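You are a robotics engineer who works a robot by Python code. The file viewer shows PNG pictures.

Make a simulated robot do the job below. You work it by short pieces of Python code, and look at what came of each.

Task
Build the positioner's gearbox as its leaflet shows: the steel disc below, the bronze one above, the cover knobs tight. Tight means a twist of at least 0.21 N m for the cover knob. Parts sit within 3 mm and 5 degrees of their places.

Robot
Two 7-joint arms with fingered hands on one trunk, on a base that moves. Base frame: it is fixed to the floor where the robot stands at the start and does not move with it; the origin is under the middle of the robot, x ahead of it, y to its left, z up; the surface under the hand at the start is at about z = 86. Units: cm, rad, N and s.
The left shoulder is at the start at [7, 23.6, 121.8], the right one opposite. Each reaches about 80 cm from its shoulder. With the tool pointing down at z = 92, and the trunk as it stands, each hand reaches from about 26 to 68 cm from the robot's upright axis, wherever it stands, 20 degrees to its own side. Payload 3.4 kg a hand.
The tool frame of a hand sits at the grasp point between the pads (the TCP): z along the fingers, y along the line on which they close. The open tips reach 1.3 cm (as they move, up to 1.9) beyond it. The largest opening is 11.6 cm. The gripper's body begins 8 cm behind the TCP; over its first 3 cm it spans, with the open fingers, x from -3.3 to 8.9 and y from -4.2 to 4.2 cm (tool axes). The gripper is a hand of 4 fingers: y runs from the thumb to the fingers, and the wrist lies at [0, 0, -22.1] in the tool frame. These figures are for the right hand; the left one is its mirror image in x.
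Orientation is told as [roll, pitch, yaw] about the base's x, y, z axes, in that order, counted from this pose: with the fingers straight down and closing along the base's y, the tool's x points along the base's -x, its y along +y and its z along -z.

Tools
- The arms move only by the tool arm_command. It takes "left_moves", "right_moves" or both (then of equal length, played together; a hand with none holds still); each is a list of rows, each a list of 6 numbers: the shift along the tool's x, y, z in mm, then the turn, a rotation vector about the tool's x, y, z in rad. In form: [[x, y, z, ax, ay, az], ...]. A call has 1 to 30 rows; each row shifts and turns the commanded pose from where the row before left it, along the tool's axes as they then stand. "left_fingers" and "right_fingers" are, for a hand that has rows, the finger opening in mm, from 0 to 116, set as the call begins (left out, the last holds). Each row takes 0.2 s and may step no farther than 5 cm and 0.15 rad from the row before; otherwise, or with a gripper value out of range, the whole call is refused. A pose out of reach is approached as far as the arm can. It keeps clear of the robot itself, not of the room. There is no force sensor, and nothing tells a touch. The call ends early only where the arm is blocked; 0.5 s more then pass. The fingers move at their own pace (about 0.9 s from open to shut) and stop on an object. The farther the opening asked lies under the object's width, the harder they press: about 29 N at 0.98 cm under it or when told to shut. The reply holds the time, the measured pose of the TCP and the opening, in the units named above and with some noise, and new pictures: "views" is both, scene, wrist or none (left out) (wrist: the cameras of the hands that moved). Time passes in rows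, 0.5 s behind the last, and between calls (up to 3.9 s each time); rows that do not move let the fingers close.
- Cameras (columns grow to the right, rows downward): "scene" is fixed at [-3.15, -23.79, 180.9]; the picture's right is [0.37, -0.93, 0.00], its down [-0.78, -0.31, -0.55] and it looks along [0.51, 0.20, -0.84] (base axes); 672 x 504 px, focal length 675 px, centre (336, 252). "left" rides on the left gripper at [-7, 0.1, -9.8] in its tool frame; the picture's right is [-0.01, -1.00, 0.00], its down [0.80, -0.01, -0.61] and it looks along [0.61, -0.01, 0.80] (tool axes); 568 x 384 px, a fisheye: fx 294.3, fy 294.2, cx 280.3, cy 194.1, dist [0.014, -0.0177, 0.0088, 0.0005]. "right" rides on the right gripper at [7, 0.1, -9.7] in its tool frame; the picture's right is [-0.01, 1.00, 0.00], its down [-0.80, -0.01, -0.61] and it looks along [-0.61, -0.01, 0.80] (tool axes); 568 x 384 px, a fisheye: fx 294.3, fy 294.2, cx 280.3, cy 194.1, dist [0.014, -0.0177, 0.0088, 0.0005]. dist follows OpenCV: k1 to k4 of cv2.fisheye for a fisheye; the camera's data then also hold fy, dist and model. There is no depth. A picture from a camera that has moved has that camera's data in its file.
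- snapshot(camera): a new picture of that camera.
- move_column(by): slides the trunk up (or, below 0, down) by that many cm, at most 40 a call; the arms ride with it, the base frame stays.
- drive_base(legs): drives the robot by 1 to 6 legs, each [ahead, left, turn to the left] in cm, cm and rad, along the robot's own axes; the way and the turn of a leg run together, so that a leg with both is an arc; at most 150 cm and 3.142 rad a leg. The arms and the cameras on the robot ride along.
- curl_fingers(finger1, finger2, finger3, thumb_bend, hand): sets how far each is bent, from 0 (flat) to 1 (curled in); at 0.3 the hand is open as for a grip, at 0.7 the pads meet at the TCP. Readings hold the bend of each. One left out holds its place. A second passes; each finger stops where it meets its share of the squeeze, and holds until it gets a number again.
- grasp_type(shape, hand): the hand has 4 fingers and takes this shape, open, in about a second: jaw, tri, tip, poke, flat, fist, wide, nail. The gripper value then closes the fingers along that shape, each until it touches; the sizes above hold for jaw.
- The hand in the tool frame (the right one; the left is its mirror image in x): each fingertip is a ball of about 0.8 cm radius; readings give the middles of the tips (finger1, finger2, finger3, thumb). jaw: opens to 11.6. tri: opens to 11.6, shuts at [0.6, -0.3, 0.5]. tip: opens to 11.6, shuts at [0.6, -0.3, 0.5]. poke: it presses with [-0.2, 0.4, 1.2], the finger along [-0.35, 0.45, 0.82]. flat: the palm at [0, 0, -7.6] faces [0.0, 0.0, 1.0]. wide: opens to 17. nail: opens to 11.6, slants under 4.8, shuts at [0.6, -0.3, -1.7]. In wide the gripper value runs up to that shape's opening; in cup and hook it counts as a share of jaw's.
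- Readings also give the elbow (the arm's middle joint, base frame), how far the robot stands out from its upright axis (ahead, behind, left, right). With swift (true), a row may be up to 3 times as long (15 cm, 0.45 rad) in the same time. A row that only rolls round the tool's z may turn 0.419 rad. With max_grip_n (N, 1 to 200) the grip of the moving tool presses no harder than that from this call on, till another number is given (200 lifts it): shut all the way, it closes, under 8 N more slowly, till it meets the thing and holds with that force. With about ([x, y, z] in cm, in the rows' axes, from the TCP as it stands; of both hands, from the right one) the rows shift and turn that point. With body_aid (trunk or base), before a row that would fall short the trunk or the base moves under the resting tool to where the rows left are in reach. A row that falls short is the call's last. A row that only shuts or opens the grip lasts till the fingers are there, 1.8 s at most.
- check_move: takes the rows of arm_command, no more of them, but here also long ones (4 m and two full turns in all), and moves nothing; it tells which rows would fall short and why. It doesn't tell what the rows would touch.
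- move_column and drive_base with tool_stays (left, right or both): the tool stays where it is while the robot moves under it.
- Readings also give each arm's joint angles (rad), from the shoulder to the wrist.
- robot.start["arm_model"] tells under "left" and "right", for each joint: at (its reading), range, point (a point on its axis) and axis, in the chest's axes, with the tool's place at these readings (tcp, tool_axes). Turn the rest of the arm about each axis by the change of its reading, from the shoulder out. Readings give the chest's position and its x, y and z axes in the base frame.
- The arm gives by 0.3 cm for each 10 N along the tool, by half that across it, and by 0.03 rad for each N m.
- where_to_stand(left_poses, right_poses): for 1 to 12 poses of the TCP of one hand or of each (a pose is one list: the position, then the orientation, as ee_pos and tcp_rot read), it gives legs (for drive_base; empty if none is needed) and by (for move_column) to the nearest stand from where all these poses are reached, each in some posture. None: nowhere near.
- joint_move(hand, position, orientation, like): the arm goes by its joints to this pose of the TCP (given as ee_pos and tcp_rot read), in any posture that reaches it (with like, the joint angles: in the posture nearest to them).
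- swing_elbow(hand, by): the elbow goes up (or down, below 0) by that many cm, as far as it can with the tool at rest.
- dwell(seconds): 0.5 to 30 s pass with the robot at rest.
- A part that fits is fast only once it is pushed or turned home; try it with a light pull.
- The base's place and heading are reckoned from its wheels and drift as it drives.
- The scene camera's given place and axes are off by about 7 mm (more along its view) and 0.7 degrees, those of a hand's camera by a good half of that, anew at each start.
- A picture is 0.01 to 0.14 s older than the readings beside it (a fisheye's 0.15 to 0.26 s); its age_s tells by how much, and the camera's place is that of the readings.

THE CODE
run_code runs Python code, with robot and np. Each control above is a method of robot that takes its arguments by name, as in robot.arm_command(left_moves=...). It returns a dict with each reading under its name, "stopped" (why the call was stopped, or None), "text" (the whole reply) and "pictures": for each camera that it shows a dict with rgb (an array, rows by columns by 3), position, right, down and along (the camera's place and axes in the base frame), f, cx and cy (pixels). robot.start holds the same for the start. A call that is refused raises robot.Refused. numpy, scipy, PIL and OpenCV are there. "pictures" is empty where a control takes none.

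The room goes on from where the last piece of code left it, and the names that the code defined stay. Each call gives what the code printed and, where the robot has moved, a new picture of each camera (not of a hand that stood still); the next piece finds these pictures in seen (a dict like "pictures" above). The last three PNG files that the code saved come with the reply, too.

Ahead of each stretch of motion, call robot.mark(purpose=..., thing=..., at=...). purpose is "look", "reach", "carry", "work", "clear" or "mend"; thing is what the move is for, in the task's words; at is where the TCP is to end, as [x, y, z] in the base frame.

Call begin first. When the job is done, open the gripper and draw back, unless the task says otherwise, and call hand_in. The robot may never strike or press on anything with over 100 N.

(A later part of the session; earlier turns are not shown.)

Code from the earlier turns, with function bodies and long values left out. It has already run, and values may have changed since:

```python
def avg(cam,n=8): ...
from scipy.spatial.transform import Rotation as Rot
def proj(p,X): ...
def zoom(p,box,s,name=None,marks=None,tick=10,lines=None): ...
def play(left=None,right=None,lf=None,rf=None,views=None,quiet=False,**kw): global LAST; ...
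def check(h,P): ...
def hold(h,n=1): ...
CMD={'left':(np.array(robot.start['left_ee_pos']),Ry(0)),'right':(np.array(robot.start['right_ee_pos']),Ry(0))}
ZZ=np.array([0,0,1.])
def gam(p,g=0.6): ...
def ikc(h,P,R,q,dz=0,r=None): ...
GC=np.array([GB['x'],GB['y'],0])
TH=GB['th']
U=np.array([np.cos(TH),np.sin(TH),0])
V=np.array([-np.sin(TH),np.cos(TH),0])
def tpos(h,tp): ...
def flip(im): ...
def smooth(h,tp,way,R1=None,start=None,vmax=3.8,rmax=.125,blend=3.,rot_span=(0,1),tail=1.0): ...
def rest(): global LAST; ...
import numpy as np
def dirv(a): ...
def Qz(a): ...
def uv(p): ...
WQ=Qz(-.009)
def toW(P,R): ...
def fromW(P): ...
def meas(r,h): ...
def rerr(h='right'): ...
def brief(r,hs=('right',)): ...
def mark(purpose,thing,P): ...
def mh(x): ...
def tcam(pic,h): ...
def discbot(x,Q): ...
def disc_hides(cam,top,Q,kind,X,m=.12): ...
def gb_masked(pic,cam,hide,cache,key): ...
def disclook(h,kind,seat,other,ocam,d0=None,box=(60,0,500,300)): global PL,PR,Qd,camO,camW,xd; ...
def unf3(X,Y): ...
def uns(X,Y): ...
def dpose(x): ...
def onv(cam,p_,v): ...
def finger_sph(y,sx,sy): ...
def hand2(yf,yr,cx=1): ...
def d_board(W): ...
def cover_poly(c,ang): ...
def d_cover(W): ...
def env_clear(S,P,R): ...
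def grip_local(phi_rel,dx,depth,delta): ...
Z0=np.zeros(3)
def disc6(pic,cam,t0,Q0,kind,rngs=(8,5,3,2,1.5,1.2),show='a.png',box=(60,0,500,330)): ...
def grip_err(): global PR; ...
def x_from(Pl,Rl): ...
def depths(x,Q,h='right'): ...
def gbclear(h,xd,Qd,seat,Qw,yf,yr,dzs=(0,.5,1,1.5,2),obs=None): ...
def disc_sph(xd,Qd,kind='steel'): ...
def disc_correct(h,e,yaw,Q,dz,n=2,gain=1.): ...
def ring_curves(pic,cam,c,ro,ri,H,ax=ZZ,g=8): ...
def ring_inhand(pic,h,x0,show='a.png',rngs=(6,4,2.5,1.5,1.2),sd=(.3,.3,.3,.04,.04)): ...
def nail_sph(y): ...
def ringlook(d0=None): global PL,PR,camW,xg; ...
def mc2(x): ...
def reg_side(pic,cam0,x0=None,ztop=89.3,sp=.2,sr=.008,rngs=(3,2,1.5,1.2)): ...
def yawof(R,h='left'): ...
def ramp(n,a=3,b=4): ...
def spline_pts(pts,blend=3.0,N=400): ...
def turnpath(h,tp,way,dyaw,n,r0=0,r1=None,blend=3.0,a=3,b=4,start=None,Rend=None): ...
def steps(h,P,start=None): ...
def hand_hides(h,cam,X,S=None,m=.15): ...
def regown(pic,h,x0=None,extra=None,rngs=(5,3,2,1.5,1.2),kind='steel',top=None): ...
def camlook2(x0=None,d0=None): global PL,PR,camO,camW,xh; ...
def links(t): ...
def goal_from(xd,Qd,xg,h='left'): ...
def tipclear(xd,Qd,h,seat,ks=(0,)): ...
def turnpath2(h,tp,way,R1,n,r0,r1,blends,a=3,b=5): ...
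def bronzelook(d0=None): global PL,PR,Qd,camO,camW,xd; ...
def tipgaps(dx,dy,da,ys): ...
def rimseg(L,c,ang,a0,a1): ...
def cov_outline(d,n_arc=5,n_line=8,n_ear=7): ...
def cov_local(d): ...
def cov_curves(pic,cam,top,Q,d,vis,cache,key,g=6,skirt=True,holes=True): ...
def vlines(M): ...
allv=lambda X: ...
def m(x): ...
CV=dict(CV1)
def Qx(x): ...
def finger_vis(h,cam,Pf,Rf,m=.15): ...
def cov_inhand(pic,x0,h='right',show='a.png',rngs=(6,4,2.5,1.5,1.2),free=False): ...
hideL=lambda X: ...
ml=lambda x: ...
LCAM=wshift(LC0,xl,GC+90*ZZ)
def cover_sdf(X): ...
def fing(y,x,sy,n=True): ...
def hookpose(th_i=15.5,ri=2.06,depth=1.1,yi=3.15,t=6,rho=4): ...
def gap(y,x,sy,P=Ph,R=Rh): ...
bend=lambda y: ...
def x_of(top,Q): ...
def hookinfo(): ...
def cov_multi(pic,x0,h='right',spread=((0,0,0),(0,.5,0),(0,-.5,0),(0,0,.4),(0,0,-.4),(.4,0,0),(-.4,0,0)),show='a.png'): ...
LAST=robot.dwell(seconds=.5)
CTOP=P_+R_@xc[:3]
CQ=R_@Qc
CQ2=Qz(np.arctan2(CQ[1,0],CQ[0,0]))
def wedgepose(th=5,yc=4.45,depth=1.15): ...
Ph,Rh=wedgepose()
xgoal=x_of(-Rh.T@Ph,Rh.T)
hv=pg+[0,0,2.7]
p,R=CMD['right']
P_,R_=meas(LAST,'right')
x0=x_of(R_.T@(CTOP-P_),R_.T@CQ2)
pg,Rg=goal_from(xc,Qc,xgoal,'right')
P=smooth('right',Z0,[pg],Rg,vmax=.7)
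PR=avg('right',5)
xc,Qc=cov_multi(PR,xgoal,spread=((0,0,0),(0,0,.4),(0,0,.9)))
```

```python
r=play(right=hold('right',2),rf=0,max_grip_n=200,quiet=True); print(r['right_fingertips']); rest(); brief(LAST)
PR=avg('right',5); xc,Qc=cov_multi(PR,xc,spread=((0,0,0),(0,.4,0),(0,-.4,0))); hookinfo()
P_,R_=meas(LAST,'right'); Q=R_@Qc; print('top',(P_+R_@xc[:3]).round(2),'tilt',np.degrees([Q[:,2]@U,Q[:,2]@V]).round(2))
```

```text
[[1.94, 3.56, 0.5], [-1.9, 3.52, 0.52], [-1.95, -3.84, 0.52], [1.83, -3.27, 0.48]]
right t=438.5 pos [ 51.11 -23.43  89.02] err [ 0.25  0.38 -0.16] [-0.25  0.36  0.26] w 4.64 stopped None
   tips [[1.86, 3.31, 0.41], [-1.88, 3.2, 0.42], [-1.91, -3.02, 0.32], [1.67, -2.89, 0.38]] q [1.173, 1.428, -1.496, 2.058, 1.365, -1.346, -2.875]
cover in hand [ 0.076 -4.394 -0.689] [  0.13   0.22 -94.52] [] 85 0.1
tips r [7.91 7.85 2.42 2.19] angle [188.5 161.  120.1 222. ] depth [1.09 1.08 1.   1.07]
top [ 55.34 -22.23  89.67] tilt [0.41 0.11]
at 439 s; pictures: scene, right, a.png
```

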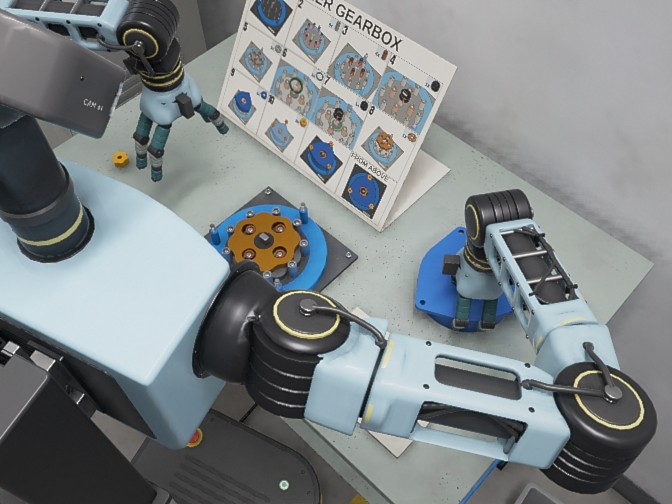

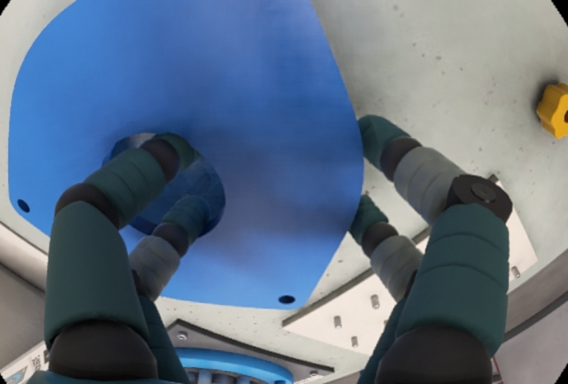

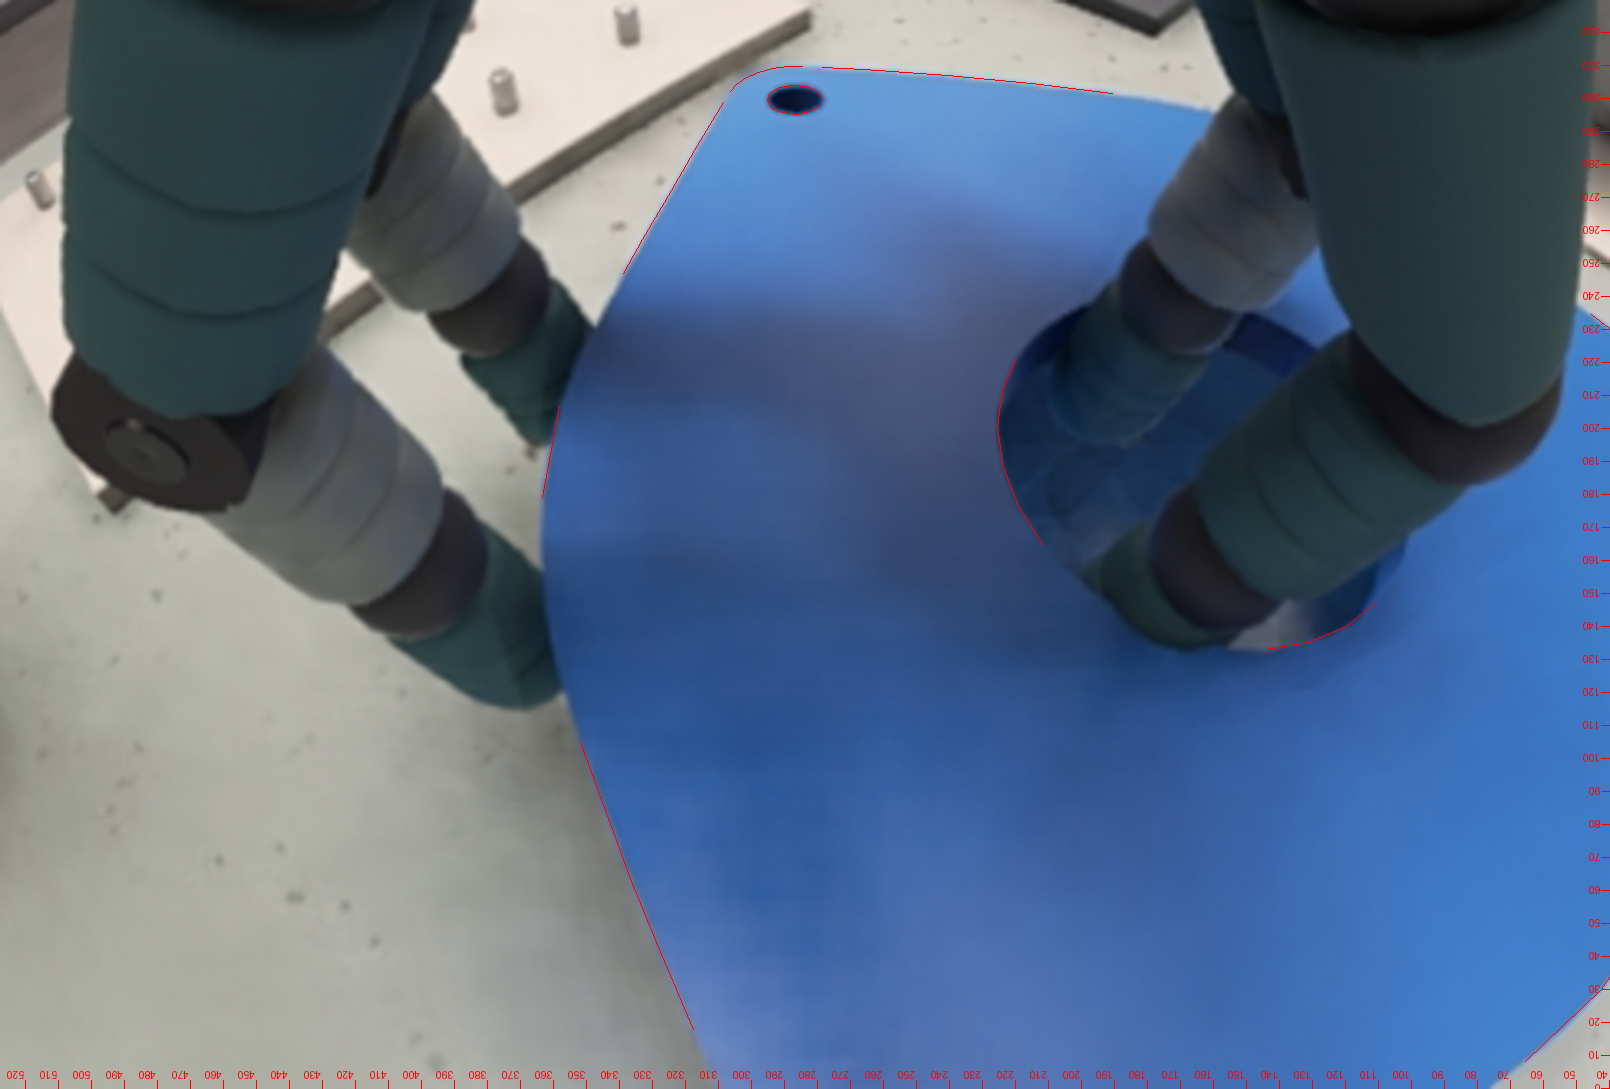

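```python
mark('carry','cover',np.r_[GC[:2],92.98]+Qz(TH)@Ph)
P=smooth('right',Z0,[CMD['right'][0]+[0,0,1.0]],None,vmax=.3)
r=play(right=P,quiet=True); print(r['right_fingertips'],rerr('right').round(2))
def covstate(show='a.png'):
    global xc,Qc,PR
    PR=avg('right',4); xc,Qc=cov_multi(PR,xc,spread=((0,0,0),(0,.4,0),(0,-.4,0),(0,0,.5)),show=show); hookinfo()
    P_,R_=meas(LAST,'right'); Q=R_@Qc; print('top',(P_+R_@xc[:3]).round(2),'tilt',np.degrees([Q[:,2]@U,Q[:,2]@V]).round(2))
covstate(None); rest(); brief(LAST); covstate()
PL=avg('left',6); flip(zoom(dict(PL,rgb=gam(PL,.8)),(310,295,400,375),12)).save('b.png')
```

```text
[[1.83, 2.94, 0.39], [-1.91, 3.03, 0.41], [-1.9, -2.46, 0.22], [1.71, -2.44, 0.2]] [0.25 0.26 0.02]
cover in hand [-0.032 -4.183  1.471] [-20.38  -6.63 -97.  ] [] 26 0.36
tips r [7.33 7.33 2.81 2.66] angle [187.8 158.5 128.7 210.6] depth [ 1.26  1.73 -0.35 -0.77]
top [ 55.09 -22.29  88.71] tilt [19.87  7.57]
right t=441.5 pos [ 51.11 -23.55  90.19] err [0.25 0.26 0.01] [-0.17  0.08  0.31] w 4.16 stopped None
   tips [[1.83, 2.94, 0.39], [-1.91, 3.03, 0.41], [-1.9, -2.46, 0.22], [1.71, -2.44, 0.2]] q [1.185, 1.44, -1.475, 2.084, 1.377, -1.372, -2.868]
cover in hand [-0.087 -4.154  1.659] [-21.66  -7.4  -97.13] [] 22 0.16
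tips r [7.36 7.32 2.83 2.72] angle [187.9 158.7 129.6 209.9] depth [ 1.2   1.72 -0.47 -0.94]
top [ 55.05 -22.25  88.51] tilt [21.23  7.77]
at 442 s; pictures: scene, right, a.png, b.png
```

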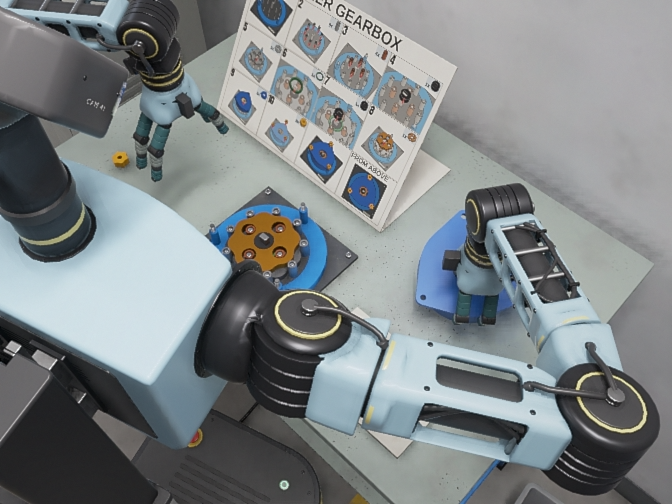

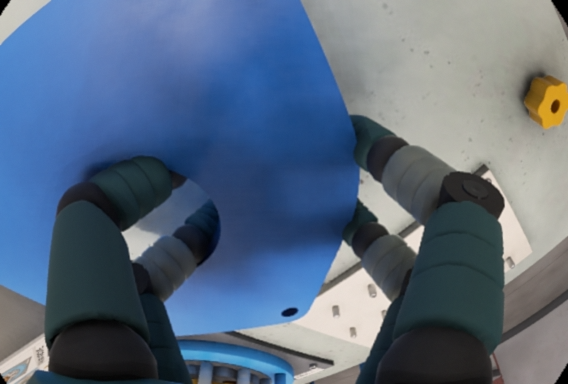

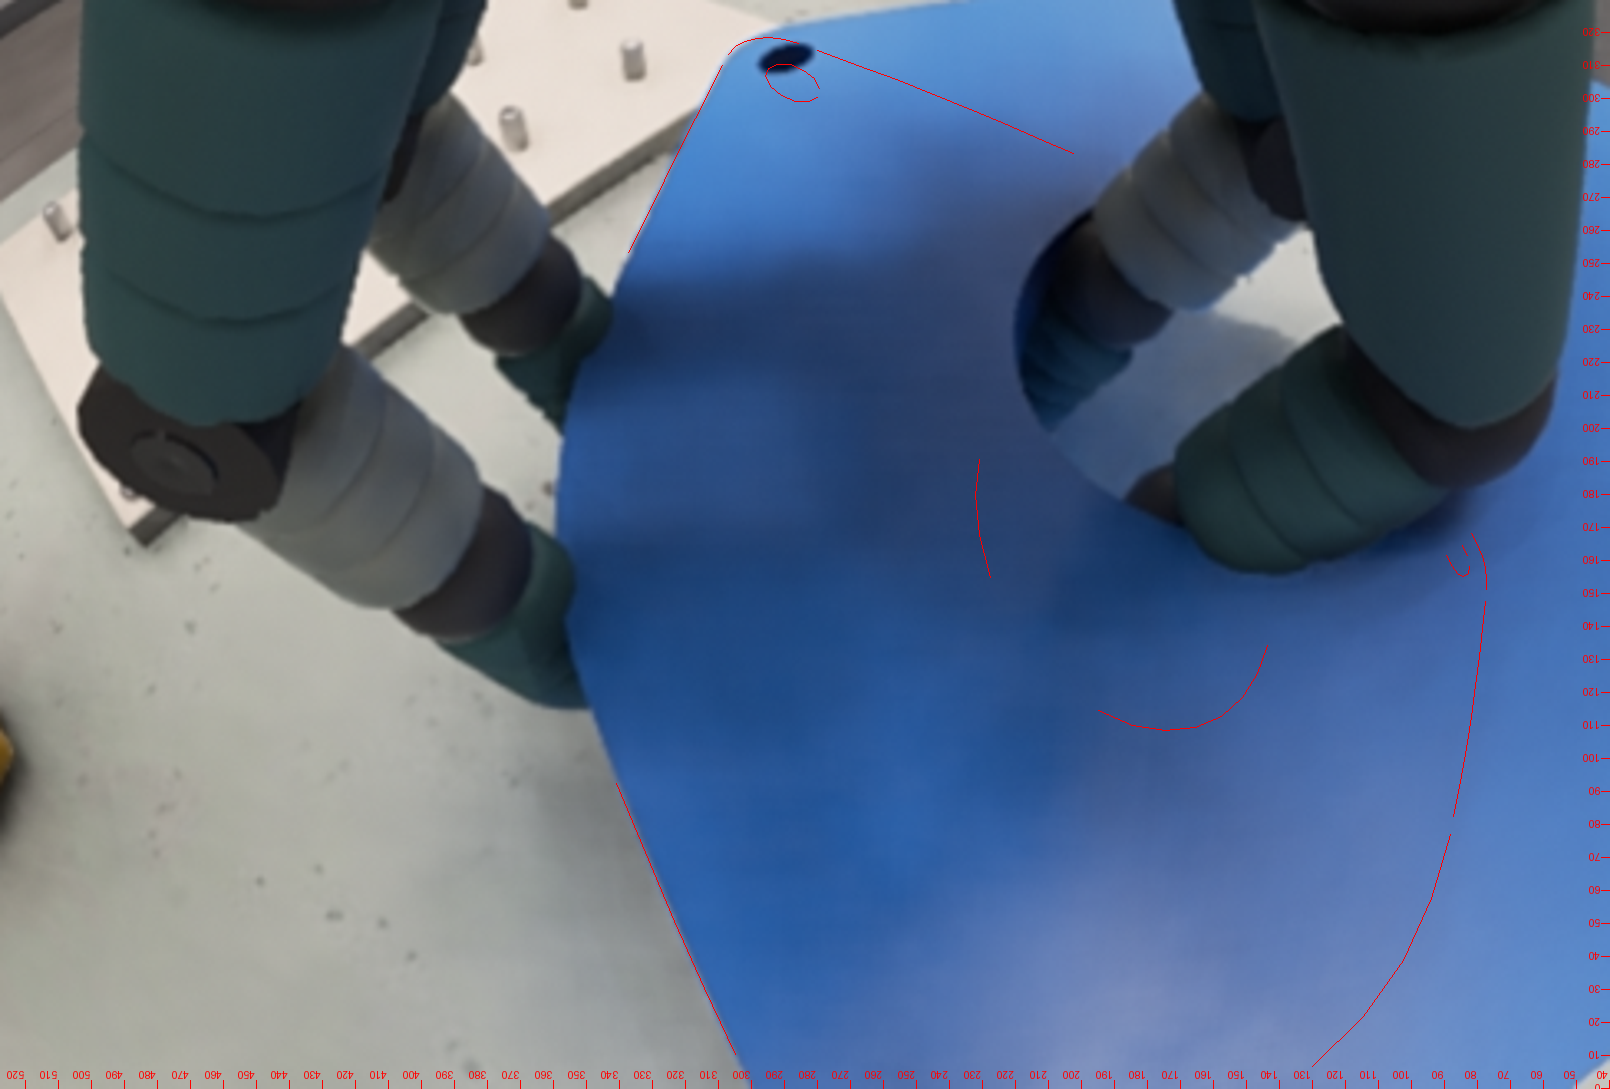

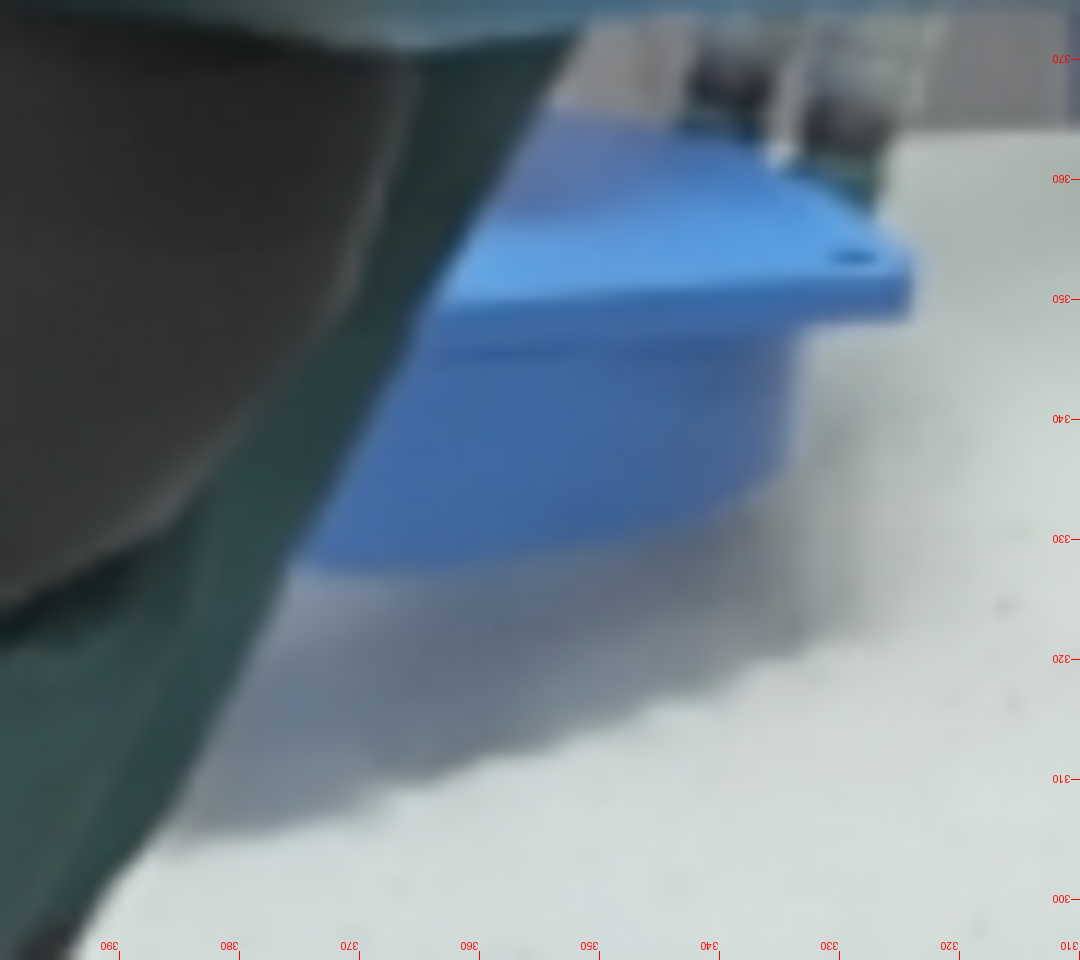

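```python
x0=np.array([0,-4.4,-2.2,np.radians(13),0,np.radians(-94.5)])
xc,Qc=cov_multi(PR,x0,spread=((0,0,0),(0,.4,0),(0,-.4,0),(0,0,.4),(0,0,-.4))); hookinfo()
P_,R_=meas(LAST,'right'); Q=R_@Qc; tw=P_+R_@xc[:3]; print('top',tw.round(2),'tilt',np.degrees([Q[:,2]@U,Q[:,2]@V]).round(2))
sk=np.array([CV['Rs']*dirv(t) for t in np.linspace(0,2*np.pi,73)])-CV['H']*ZZ; print('lowest',(tw+sk@Q.T)[:,2].min().round(2))
O=np.vstack(cov_outline(CV)); flip(zoom(dict(PL,rgb=gam(PL,.8)),(310,295,400,375),12,lines=[proj(LCAM,tw+O@Q.T),proj(LCAM,tw+sk@Q.T)])).save('b.png')
```

```text
cover in hand [-0.116 -4.327 -2.514] [ 13.48  -0.58 -96.17] [] 55 0.11
tips r [7.99 8.04 3.02 3.08] angle [188.1 161.1 138.2 210.7] depth [1.11 1.15 2.24 2.18]
top [ 55.23 -22.19  92.69] tilt [-9.49 -9.13]
lowest 87.26
at 442 s; pictures: a.png, b.png
```

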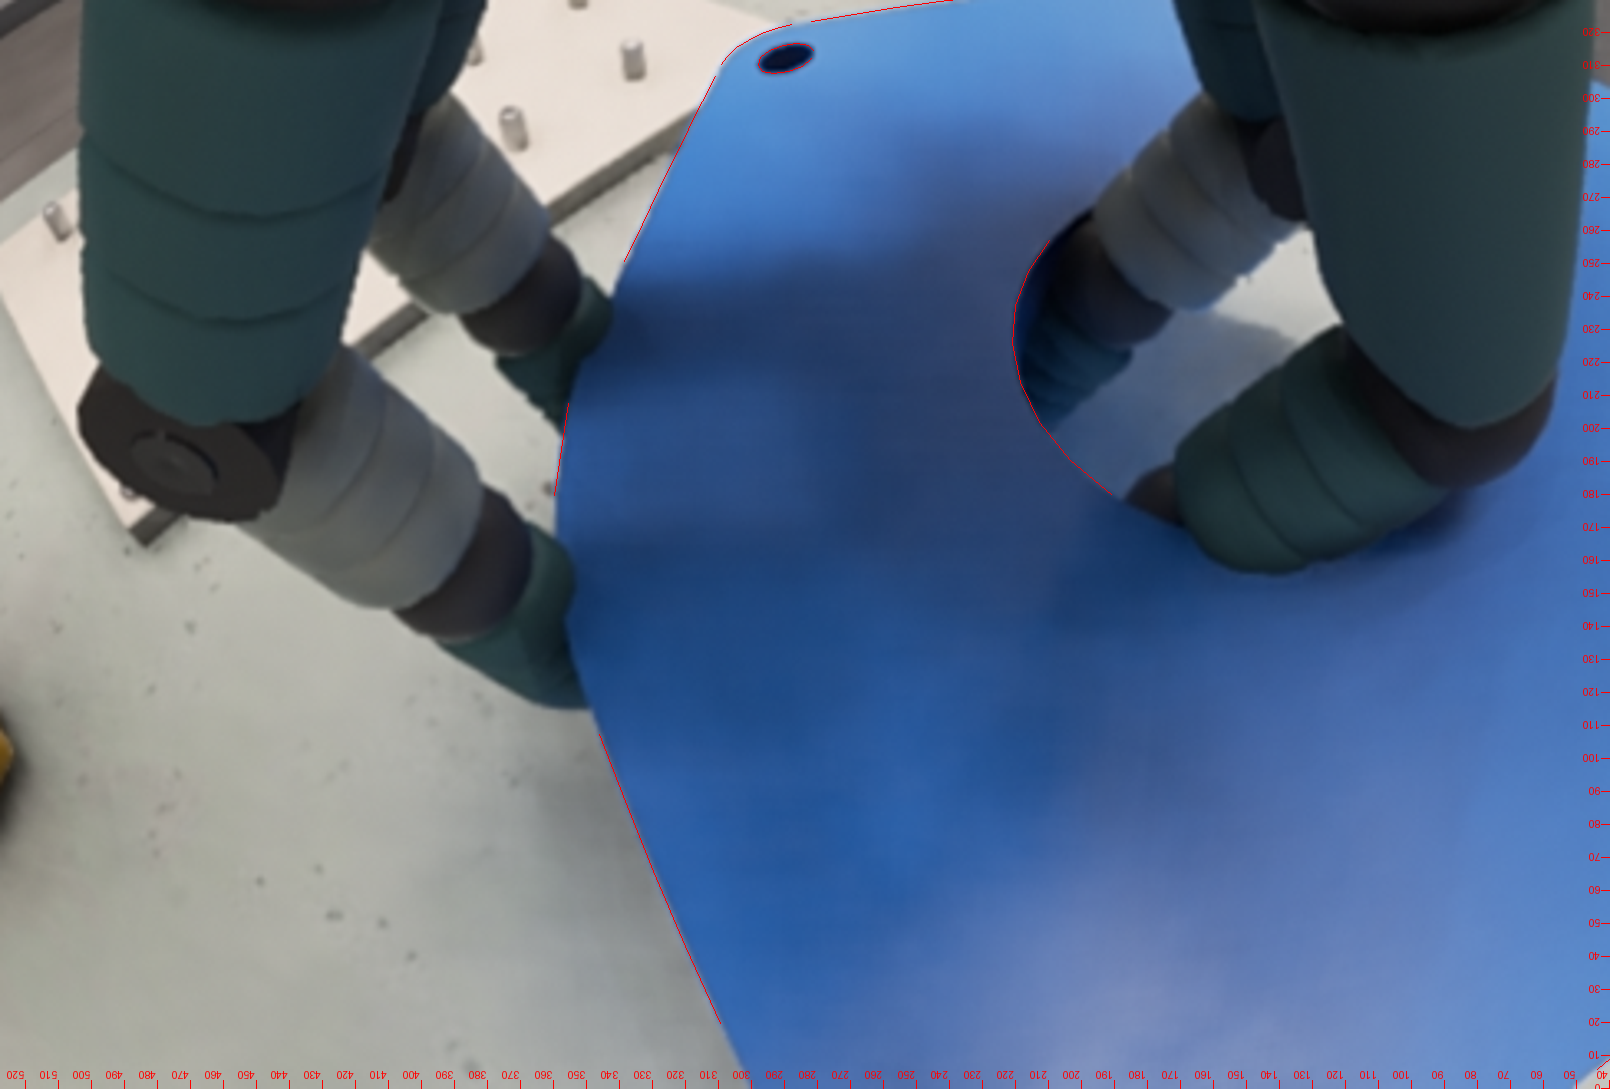

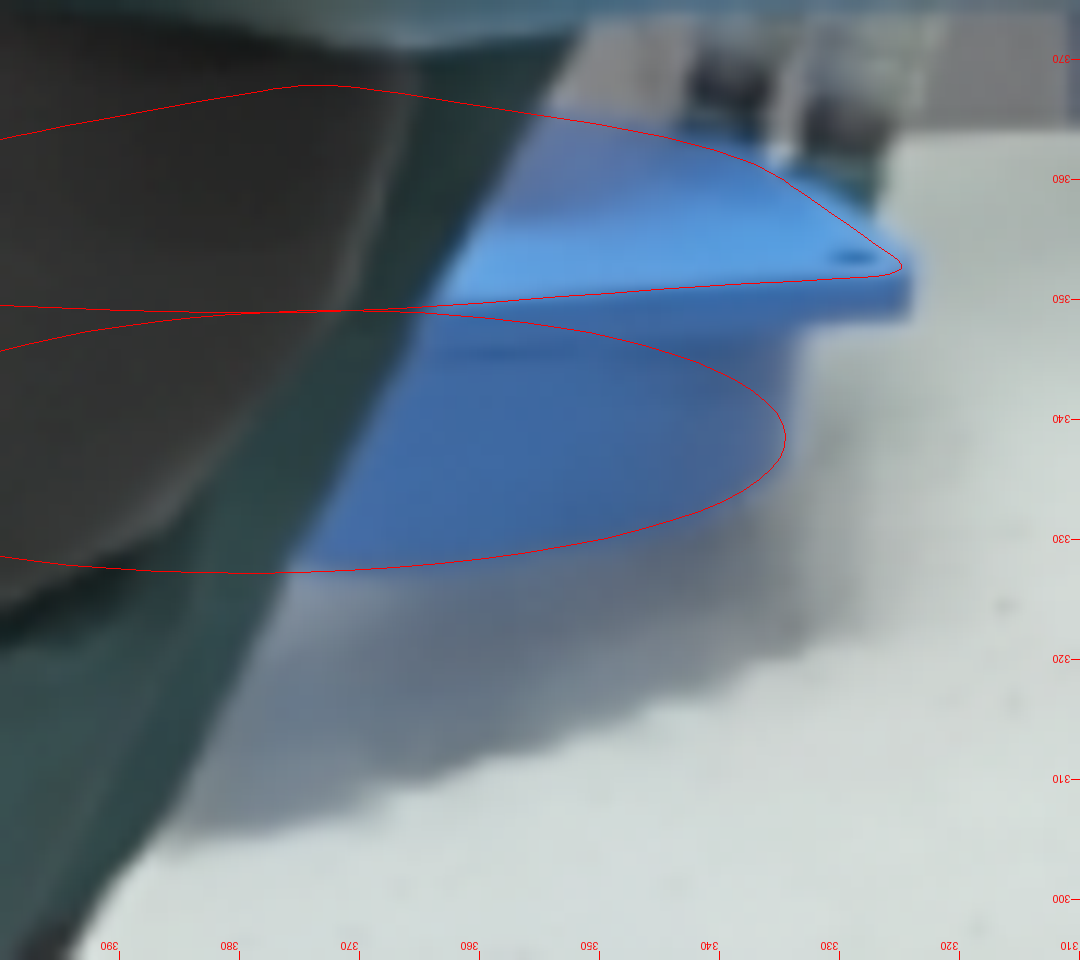

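```python
p,R=CMD['right']; Qw=R@Qc; Qlev=Qz(np.arctan2(Qw[1,0],Qw[0,0])); R1=Qlev@Qc.T
tp=xc[:3].copy(); t0=tpos('right',tp); tgt=np.r_[t0[:2],89.9]
P=turnpath2('right',tp,[(t0+tgt)/2+[0,0,.05],tgt],R1,8,0,7,(.5,),a=2,b=3); print(steps('right',P))
print([round(((p_+R_@tp)+sk@(R_@Qc).T)[:,2].min(),2) for p_,R_ in P])
xgoal[:3]=[0,-4.4,-.35]; Qg=Qx(xgoal); R2=Qlev@Qg.T; p2=tgt-R2@xgoal[:3]
print(check('right',P+[(p2,R2)]))
```

```text
(np.float64(0.31318199204420283), np.float64(0.04685109028266234))
[np.float64(87.19), np.float64(87.05), np.float64(86.87), np.float64(86.69), np.float64(86.53), np.float64(86.37), np.float64(86.21), np.float64(86.12)]
every row is in reach
right fingertips at the last pose, as now bent (base frame): [[49.1, -25.6, 89.3], [47.9, -22.0, 89.3], [53.0, -20.3, 89.5], [54.2, -23.7, 89.5]]
at 442 s; pictures: scene
```

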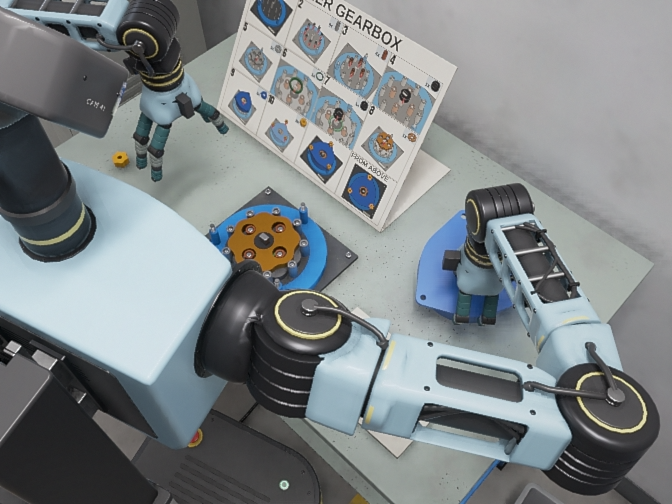

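```python
mark('mend','cover',p2)
r=play(right=P,quiet=True); print(r['right_fingertips'],rerr('right').round(2))
tpi=np.array([0,-4.1,.5]); a_=tpos('right',tpi); b_=p2+R2@tpi
P2=turnpath2('right',tpi,[(a_+b_)/2+[0,0,.02],b_],R2,7,0,7,(.3,),a=2,b=3)
r=play(right=hold('right',1)+P2,rf=67,quiet=True); rest(); brief(LAST)
xc=xgoal.copy(); covstate()
```

```text
[[1.94, 2.93, 0.4], [-1.91, 3.03, 0.41], [-1.85, -2.4, 0.32], [1.8, -2.53, 0.34]] [ 0.16  0.43 -0.01]
right t=447.2 pos [ 50.82 -23.34  89.56] err [0.02 0.48 0.01] [-0.09 -0.09 -0.09] w 5.92 stopped None
   tips [[1.9, 3.53, 0.4], [-1.84, 3.67, 0.32], [-1.92, -3.9, 0.44], [1.72, -3.83, 0.42]] q [1.154, 1.438, -1.466, 2.08, 1.356, -1.353, -2.878]
cover in hand [-0.004 -4.533 -0.317] [  0.01  -0.3  -97.38] [] 90 0.1
tips r [8.29 8.41 2.01 1.87] angle [185.9 160.  101.  240.5] depth [0.7  0.64 0.77 0.73]
top [ 55.14 -21.96  89.88] tilt [ 0.06 -0.19]
at 447 s; pictures: scene, right, a.png
```

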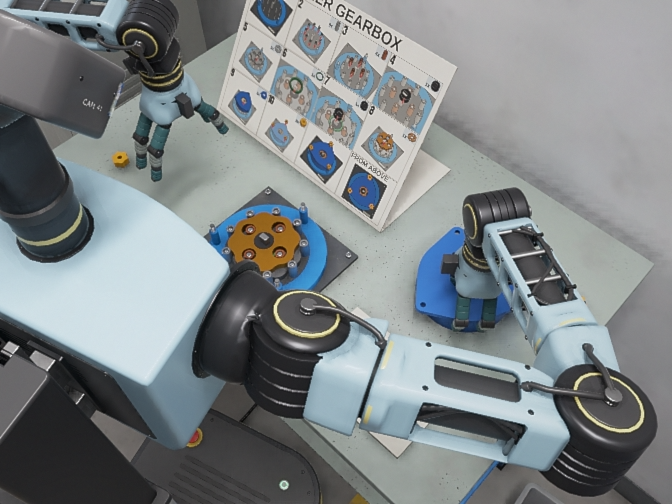

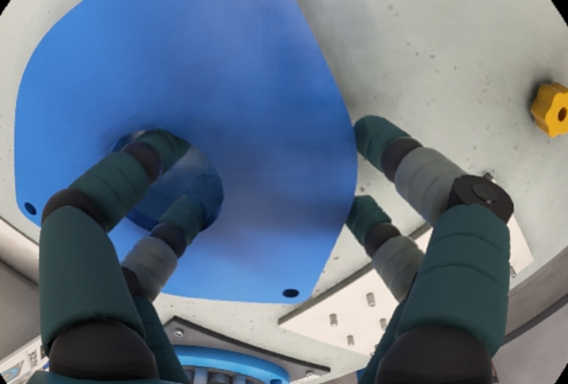

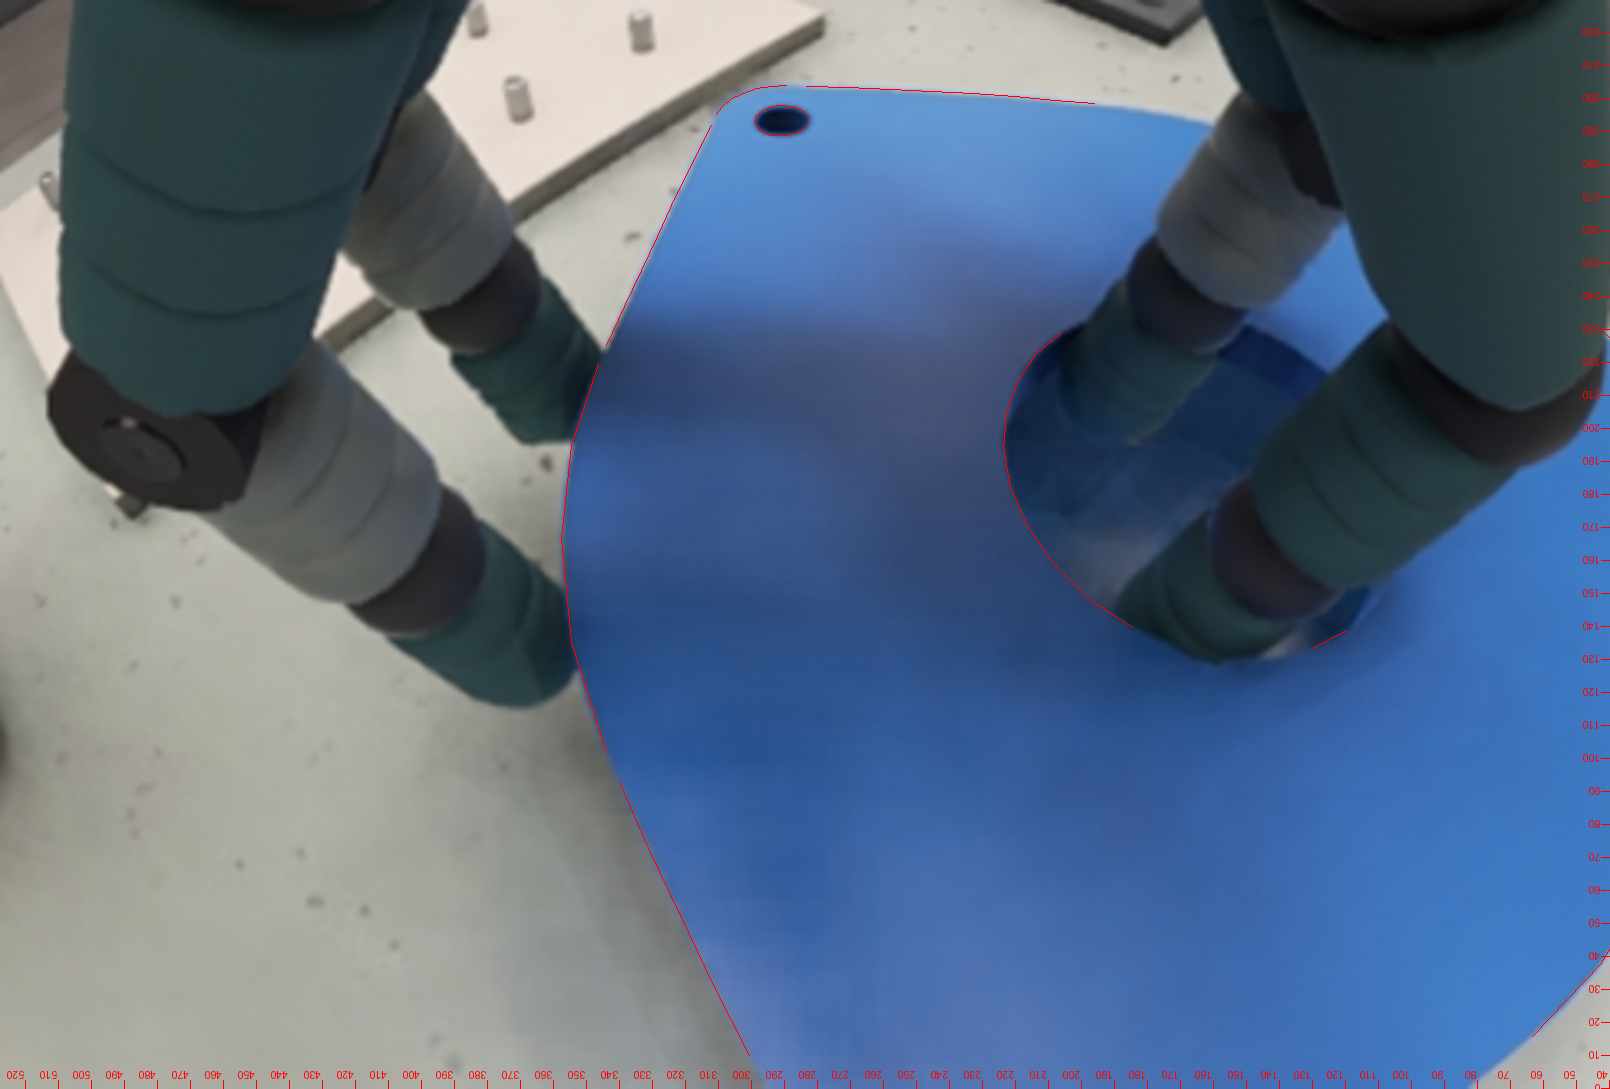

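```python
p,R=CMD['right']; P=[(p+[0,0,-.1],R)]*3
r=play(right=P,rf=0,max_grip_n=24,quiet=True); print(r['right_fingertips']); LAST=robot.dwell(seconds=.8); brief(LAST); covstate()
```

```text
[[1.89, 3.09, 0.38], [-1.95, 3.31, 0.39], [-1.89, -3.26, 0.39], [1.66, -3.44, 0.39]]
right t=448.8 pos [ 50.99 -23.46  89.62] err [0.19 0.37 0.17] [-0.18  0.   -0.26] w 5.11 stopped None
   tips [[1.89, 3.09, 0.38], [-1.95, 3.31, 0.39], [-1.89, -3.26, 0.39], [1.66, -3.44, 0.39]] q [1.154, 1.435, -1.464, 2.079, 1.356, -1.356, -2.873]
cover in hand [-0.164 -4.59  -0.346] [  0.12  -0.32 -98.4 ] [] 79 0.1
tips r [7.95 8.1  2.18 2.16] angle [186.6 158.9 119.3 229.4] depth [0.7  0.73 0.74 0.72]
top [ 55.32 -21.92  89.96] tilt [ 0.04 -0.15]
at 449 s; pictures: scene, right, a.png
```

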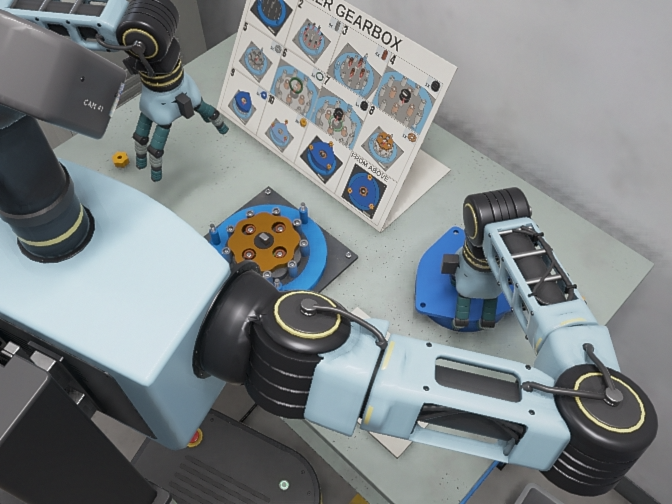

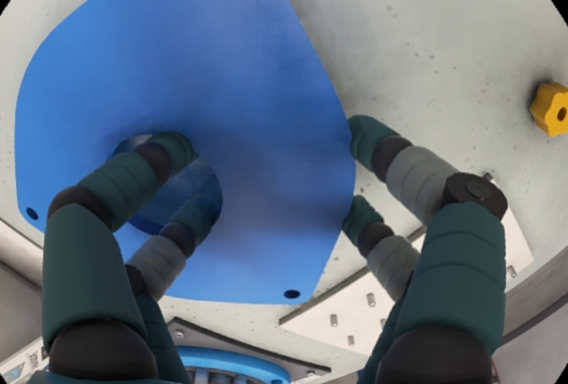

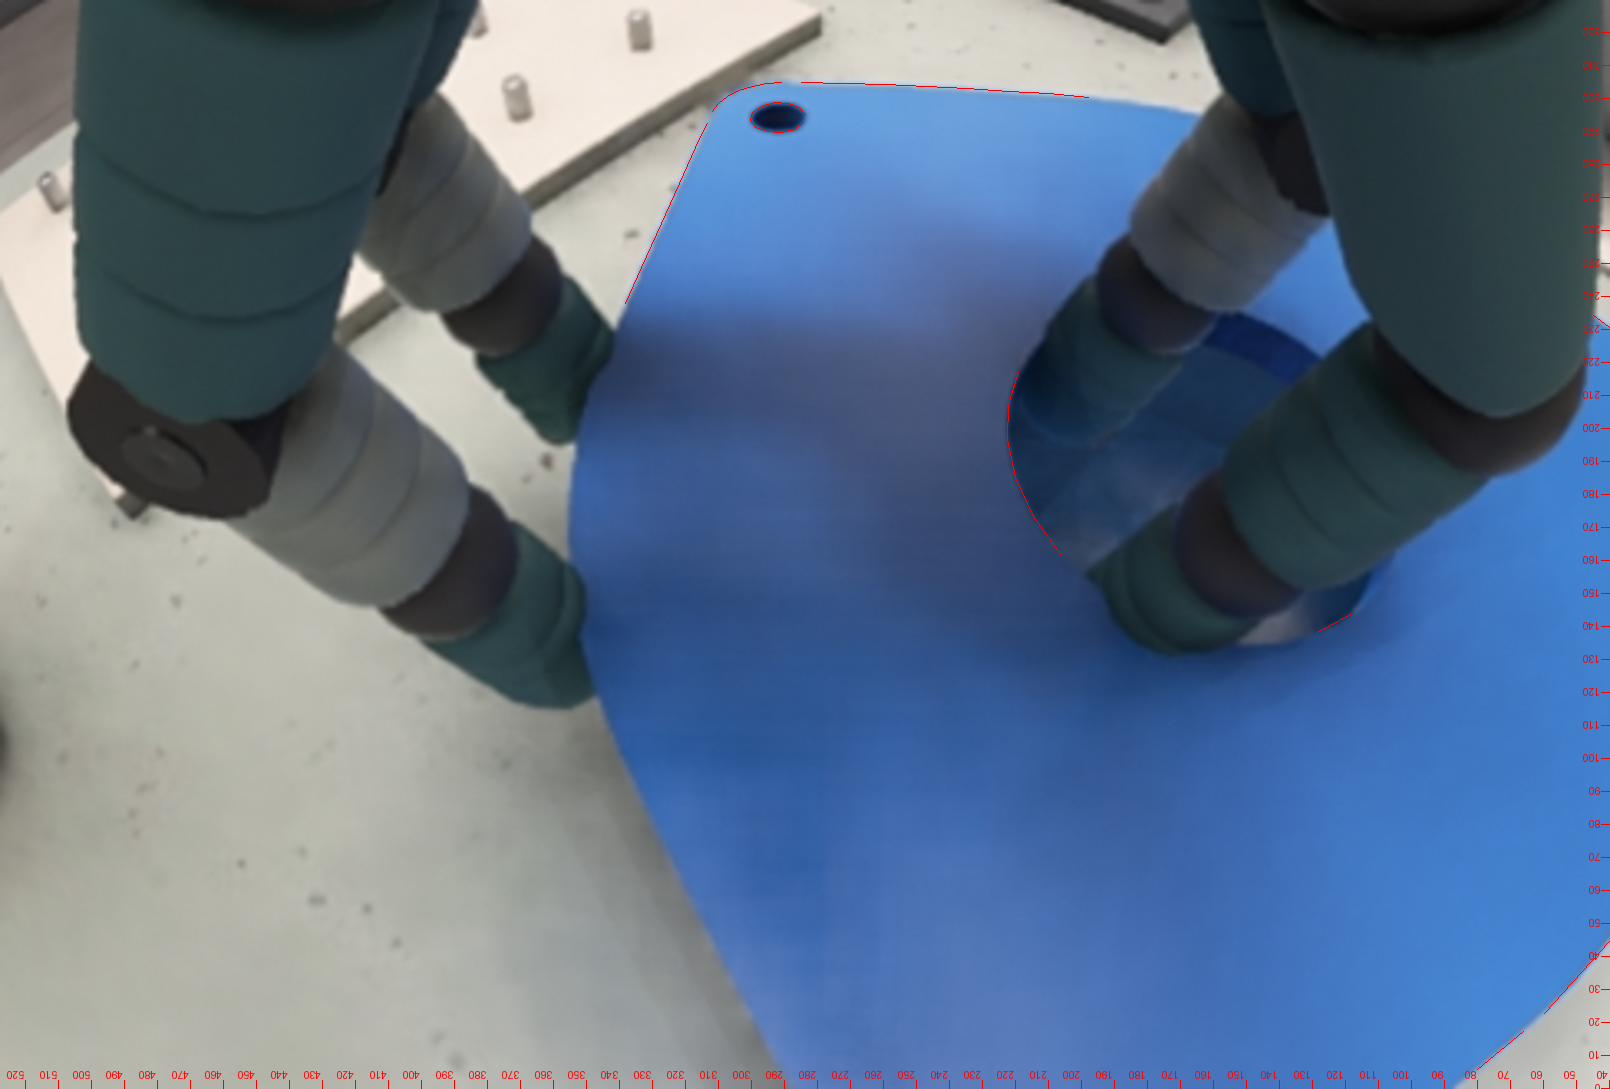

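```python
mark('carry','cover',np.r_[GC[:2],92.6]+Qz(TH)@Ph)
P=smooth('right',Z0,[CMD['right'][0]+[0,0,1.1]],None,vmax=.3)
r=play(right=P,quiet=True); print(r['right_fingertips'],rerr('right').round(2))
covstate(None); LAST=robot.dwell(seconds=1.0); brief(LAST); covstate()
PL=avg('left',6); flip(zoom(dict(PL,rgb=gam(PL,.8)),(310,295,400,375),12)).save('b.png')
```

```text
[[1.89, 3.09, 0.38], [-1.95, 3.31, 0.39], [-1.88, -3.16, 0.38], [1.66, -3.44, 0.39]] [0.1  0.4  0.02]
cover in hand [-0.206 -4.61  -0.252] [ -0.59  -0.01 -98.7 ] [] 78 0.1
tips r [7.97 8.1  2.21 2.2 ] angle [186.5 158.9 122.1 229.4] depth [0.71 0.72 0.65 0.65]
top [ 55.23 -21.84  90.82] tilt [0.32 0.64]
right t=451.8 pos [ 50.9  -23.42  90.57] err [0.1  0.41 0.02] [-0.29 -0.03 -0.2 ] w 5.09 stopped None
   tips [[1.89, 3.09, 0.38], [-1.95, 3.31, 0.39], [-1.88, -3.16, 0.38], [1.66, -3.44, 0.39]] q [1.166, 1.445, -1.445, 2.098, 1.37, -1.384, -2.871]
cover in hand [-0.205 -4.61  -0.252] [ -0.62  -0.01 -98.71] [] 79 0.1
tips r [7.97 8.1  2.21 2.2 ] angle [186.5 158.9 122.  229.4] depth [0.71 0.73 0.65 0.65]
top [ 55.23 -21.83  90.82] tilt [0.33 0.65]
at 452 s; pictures: scene, right, a.png, b.png
```

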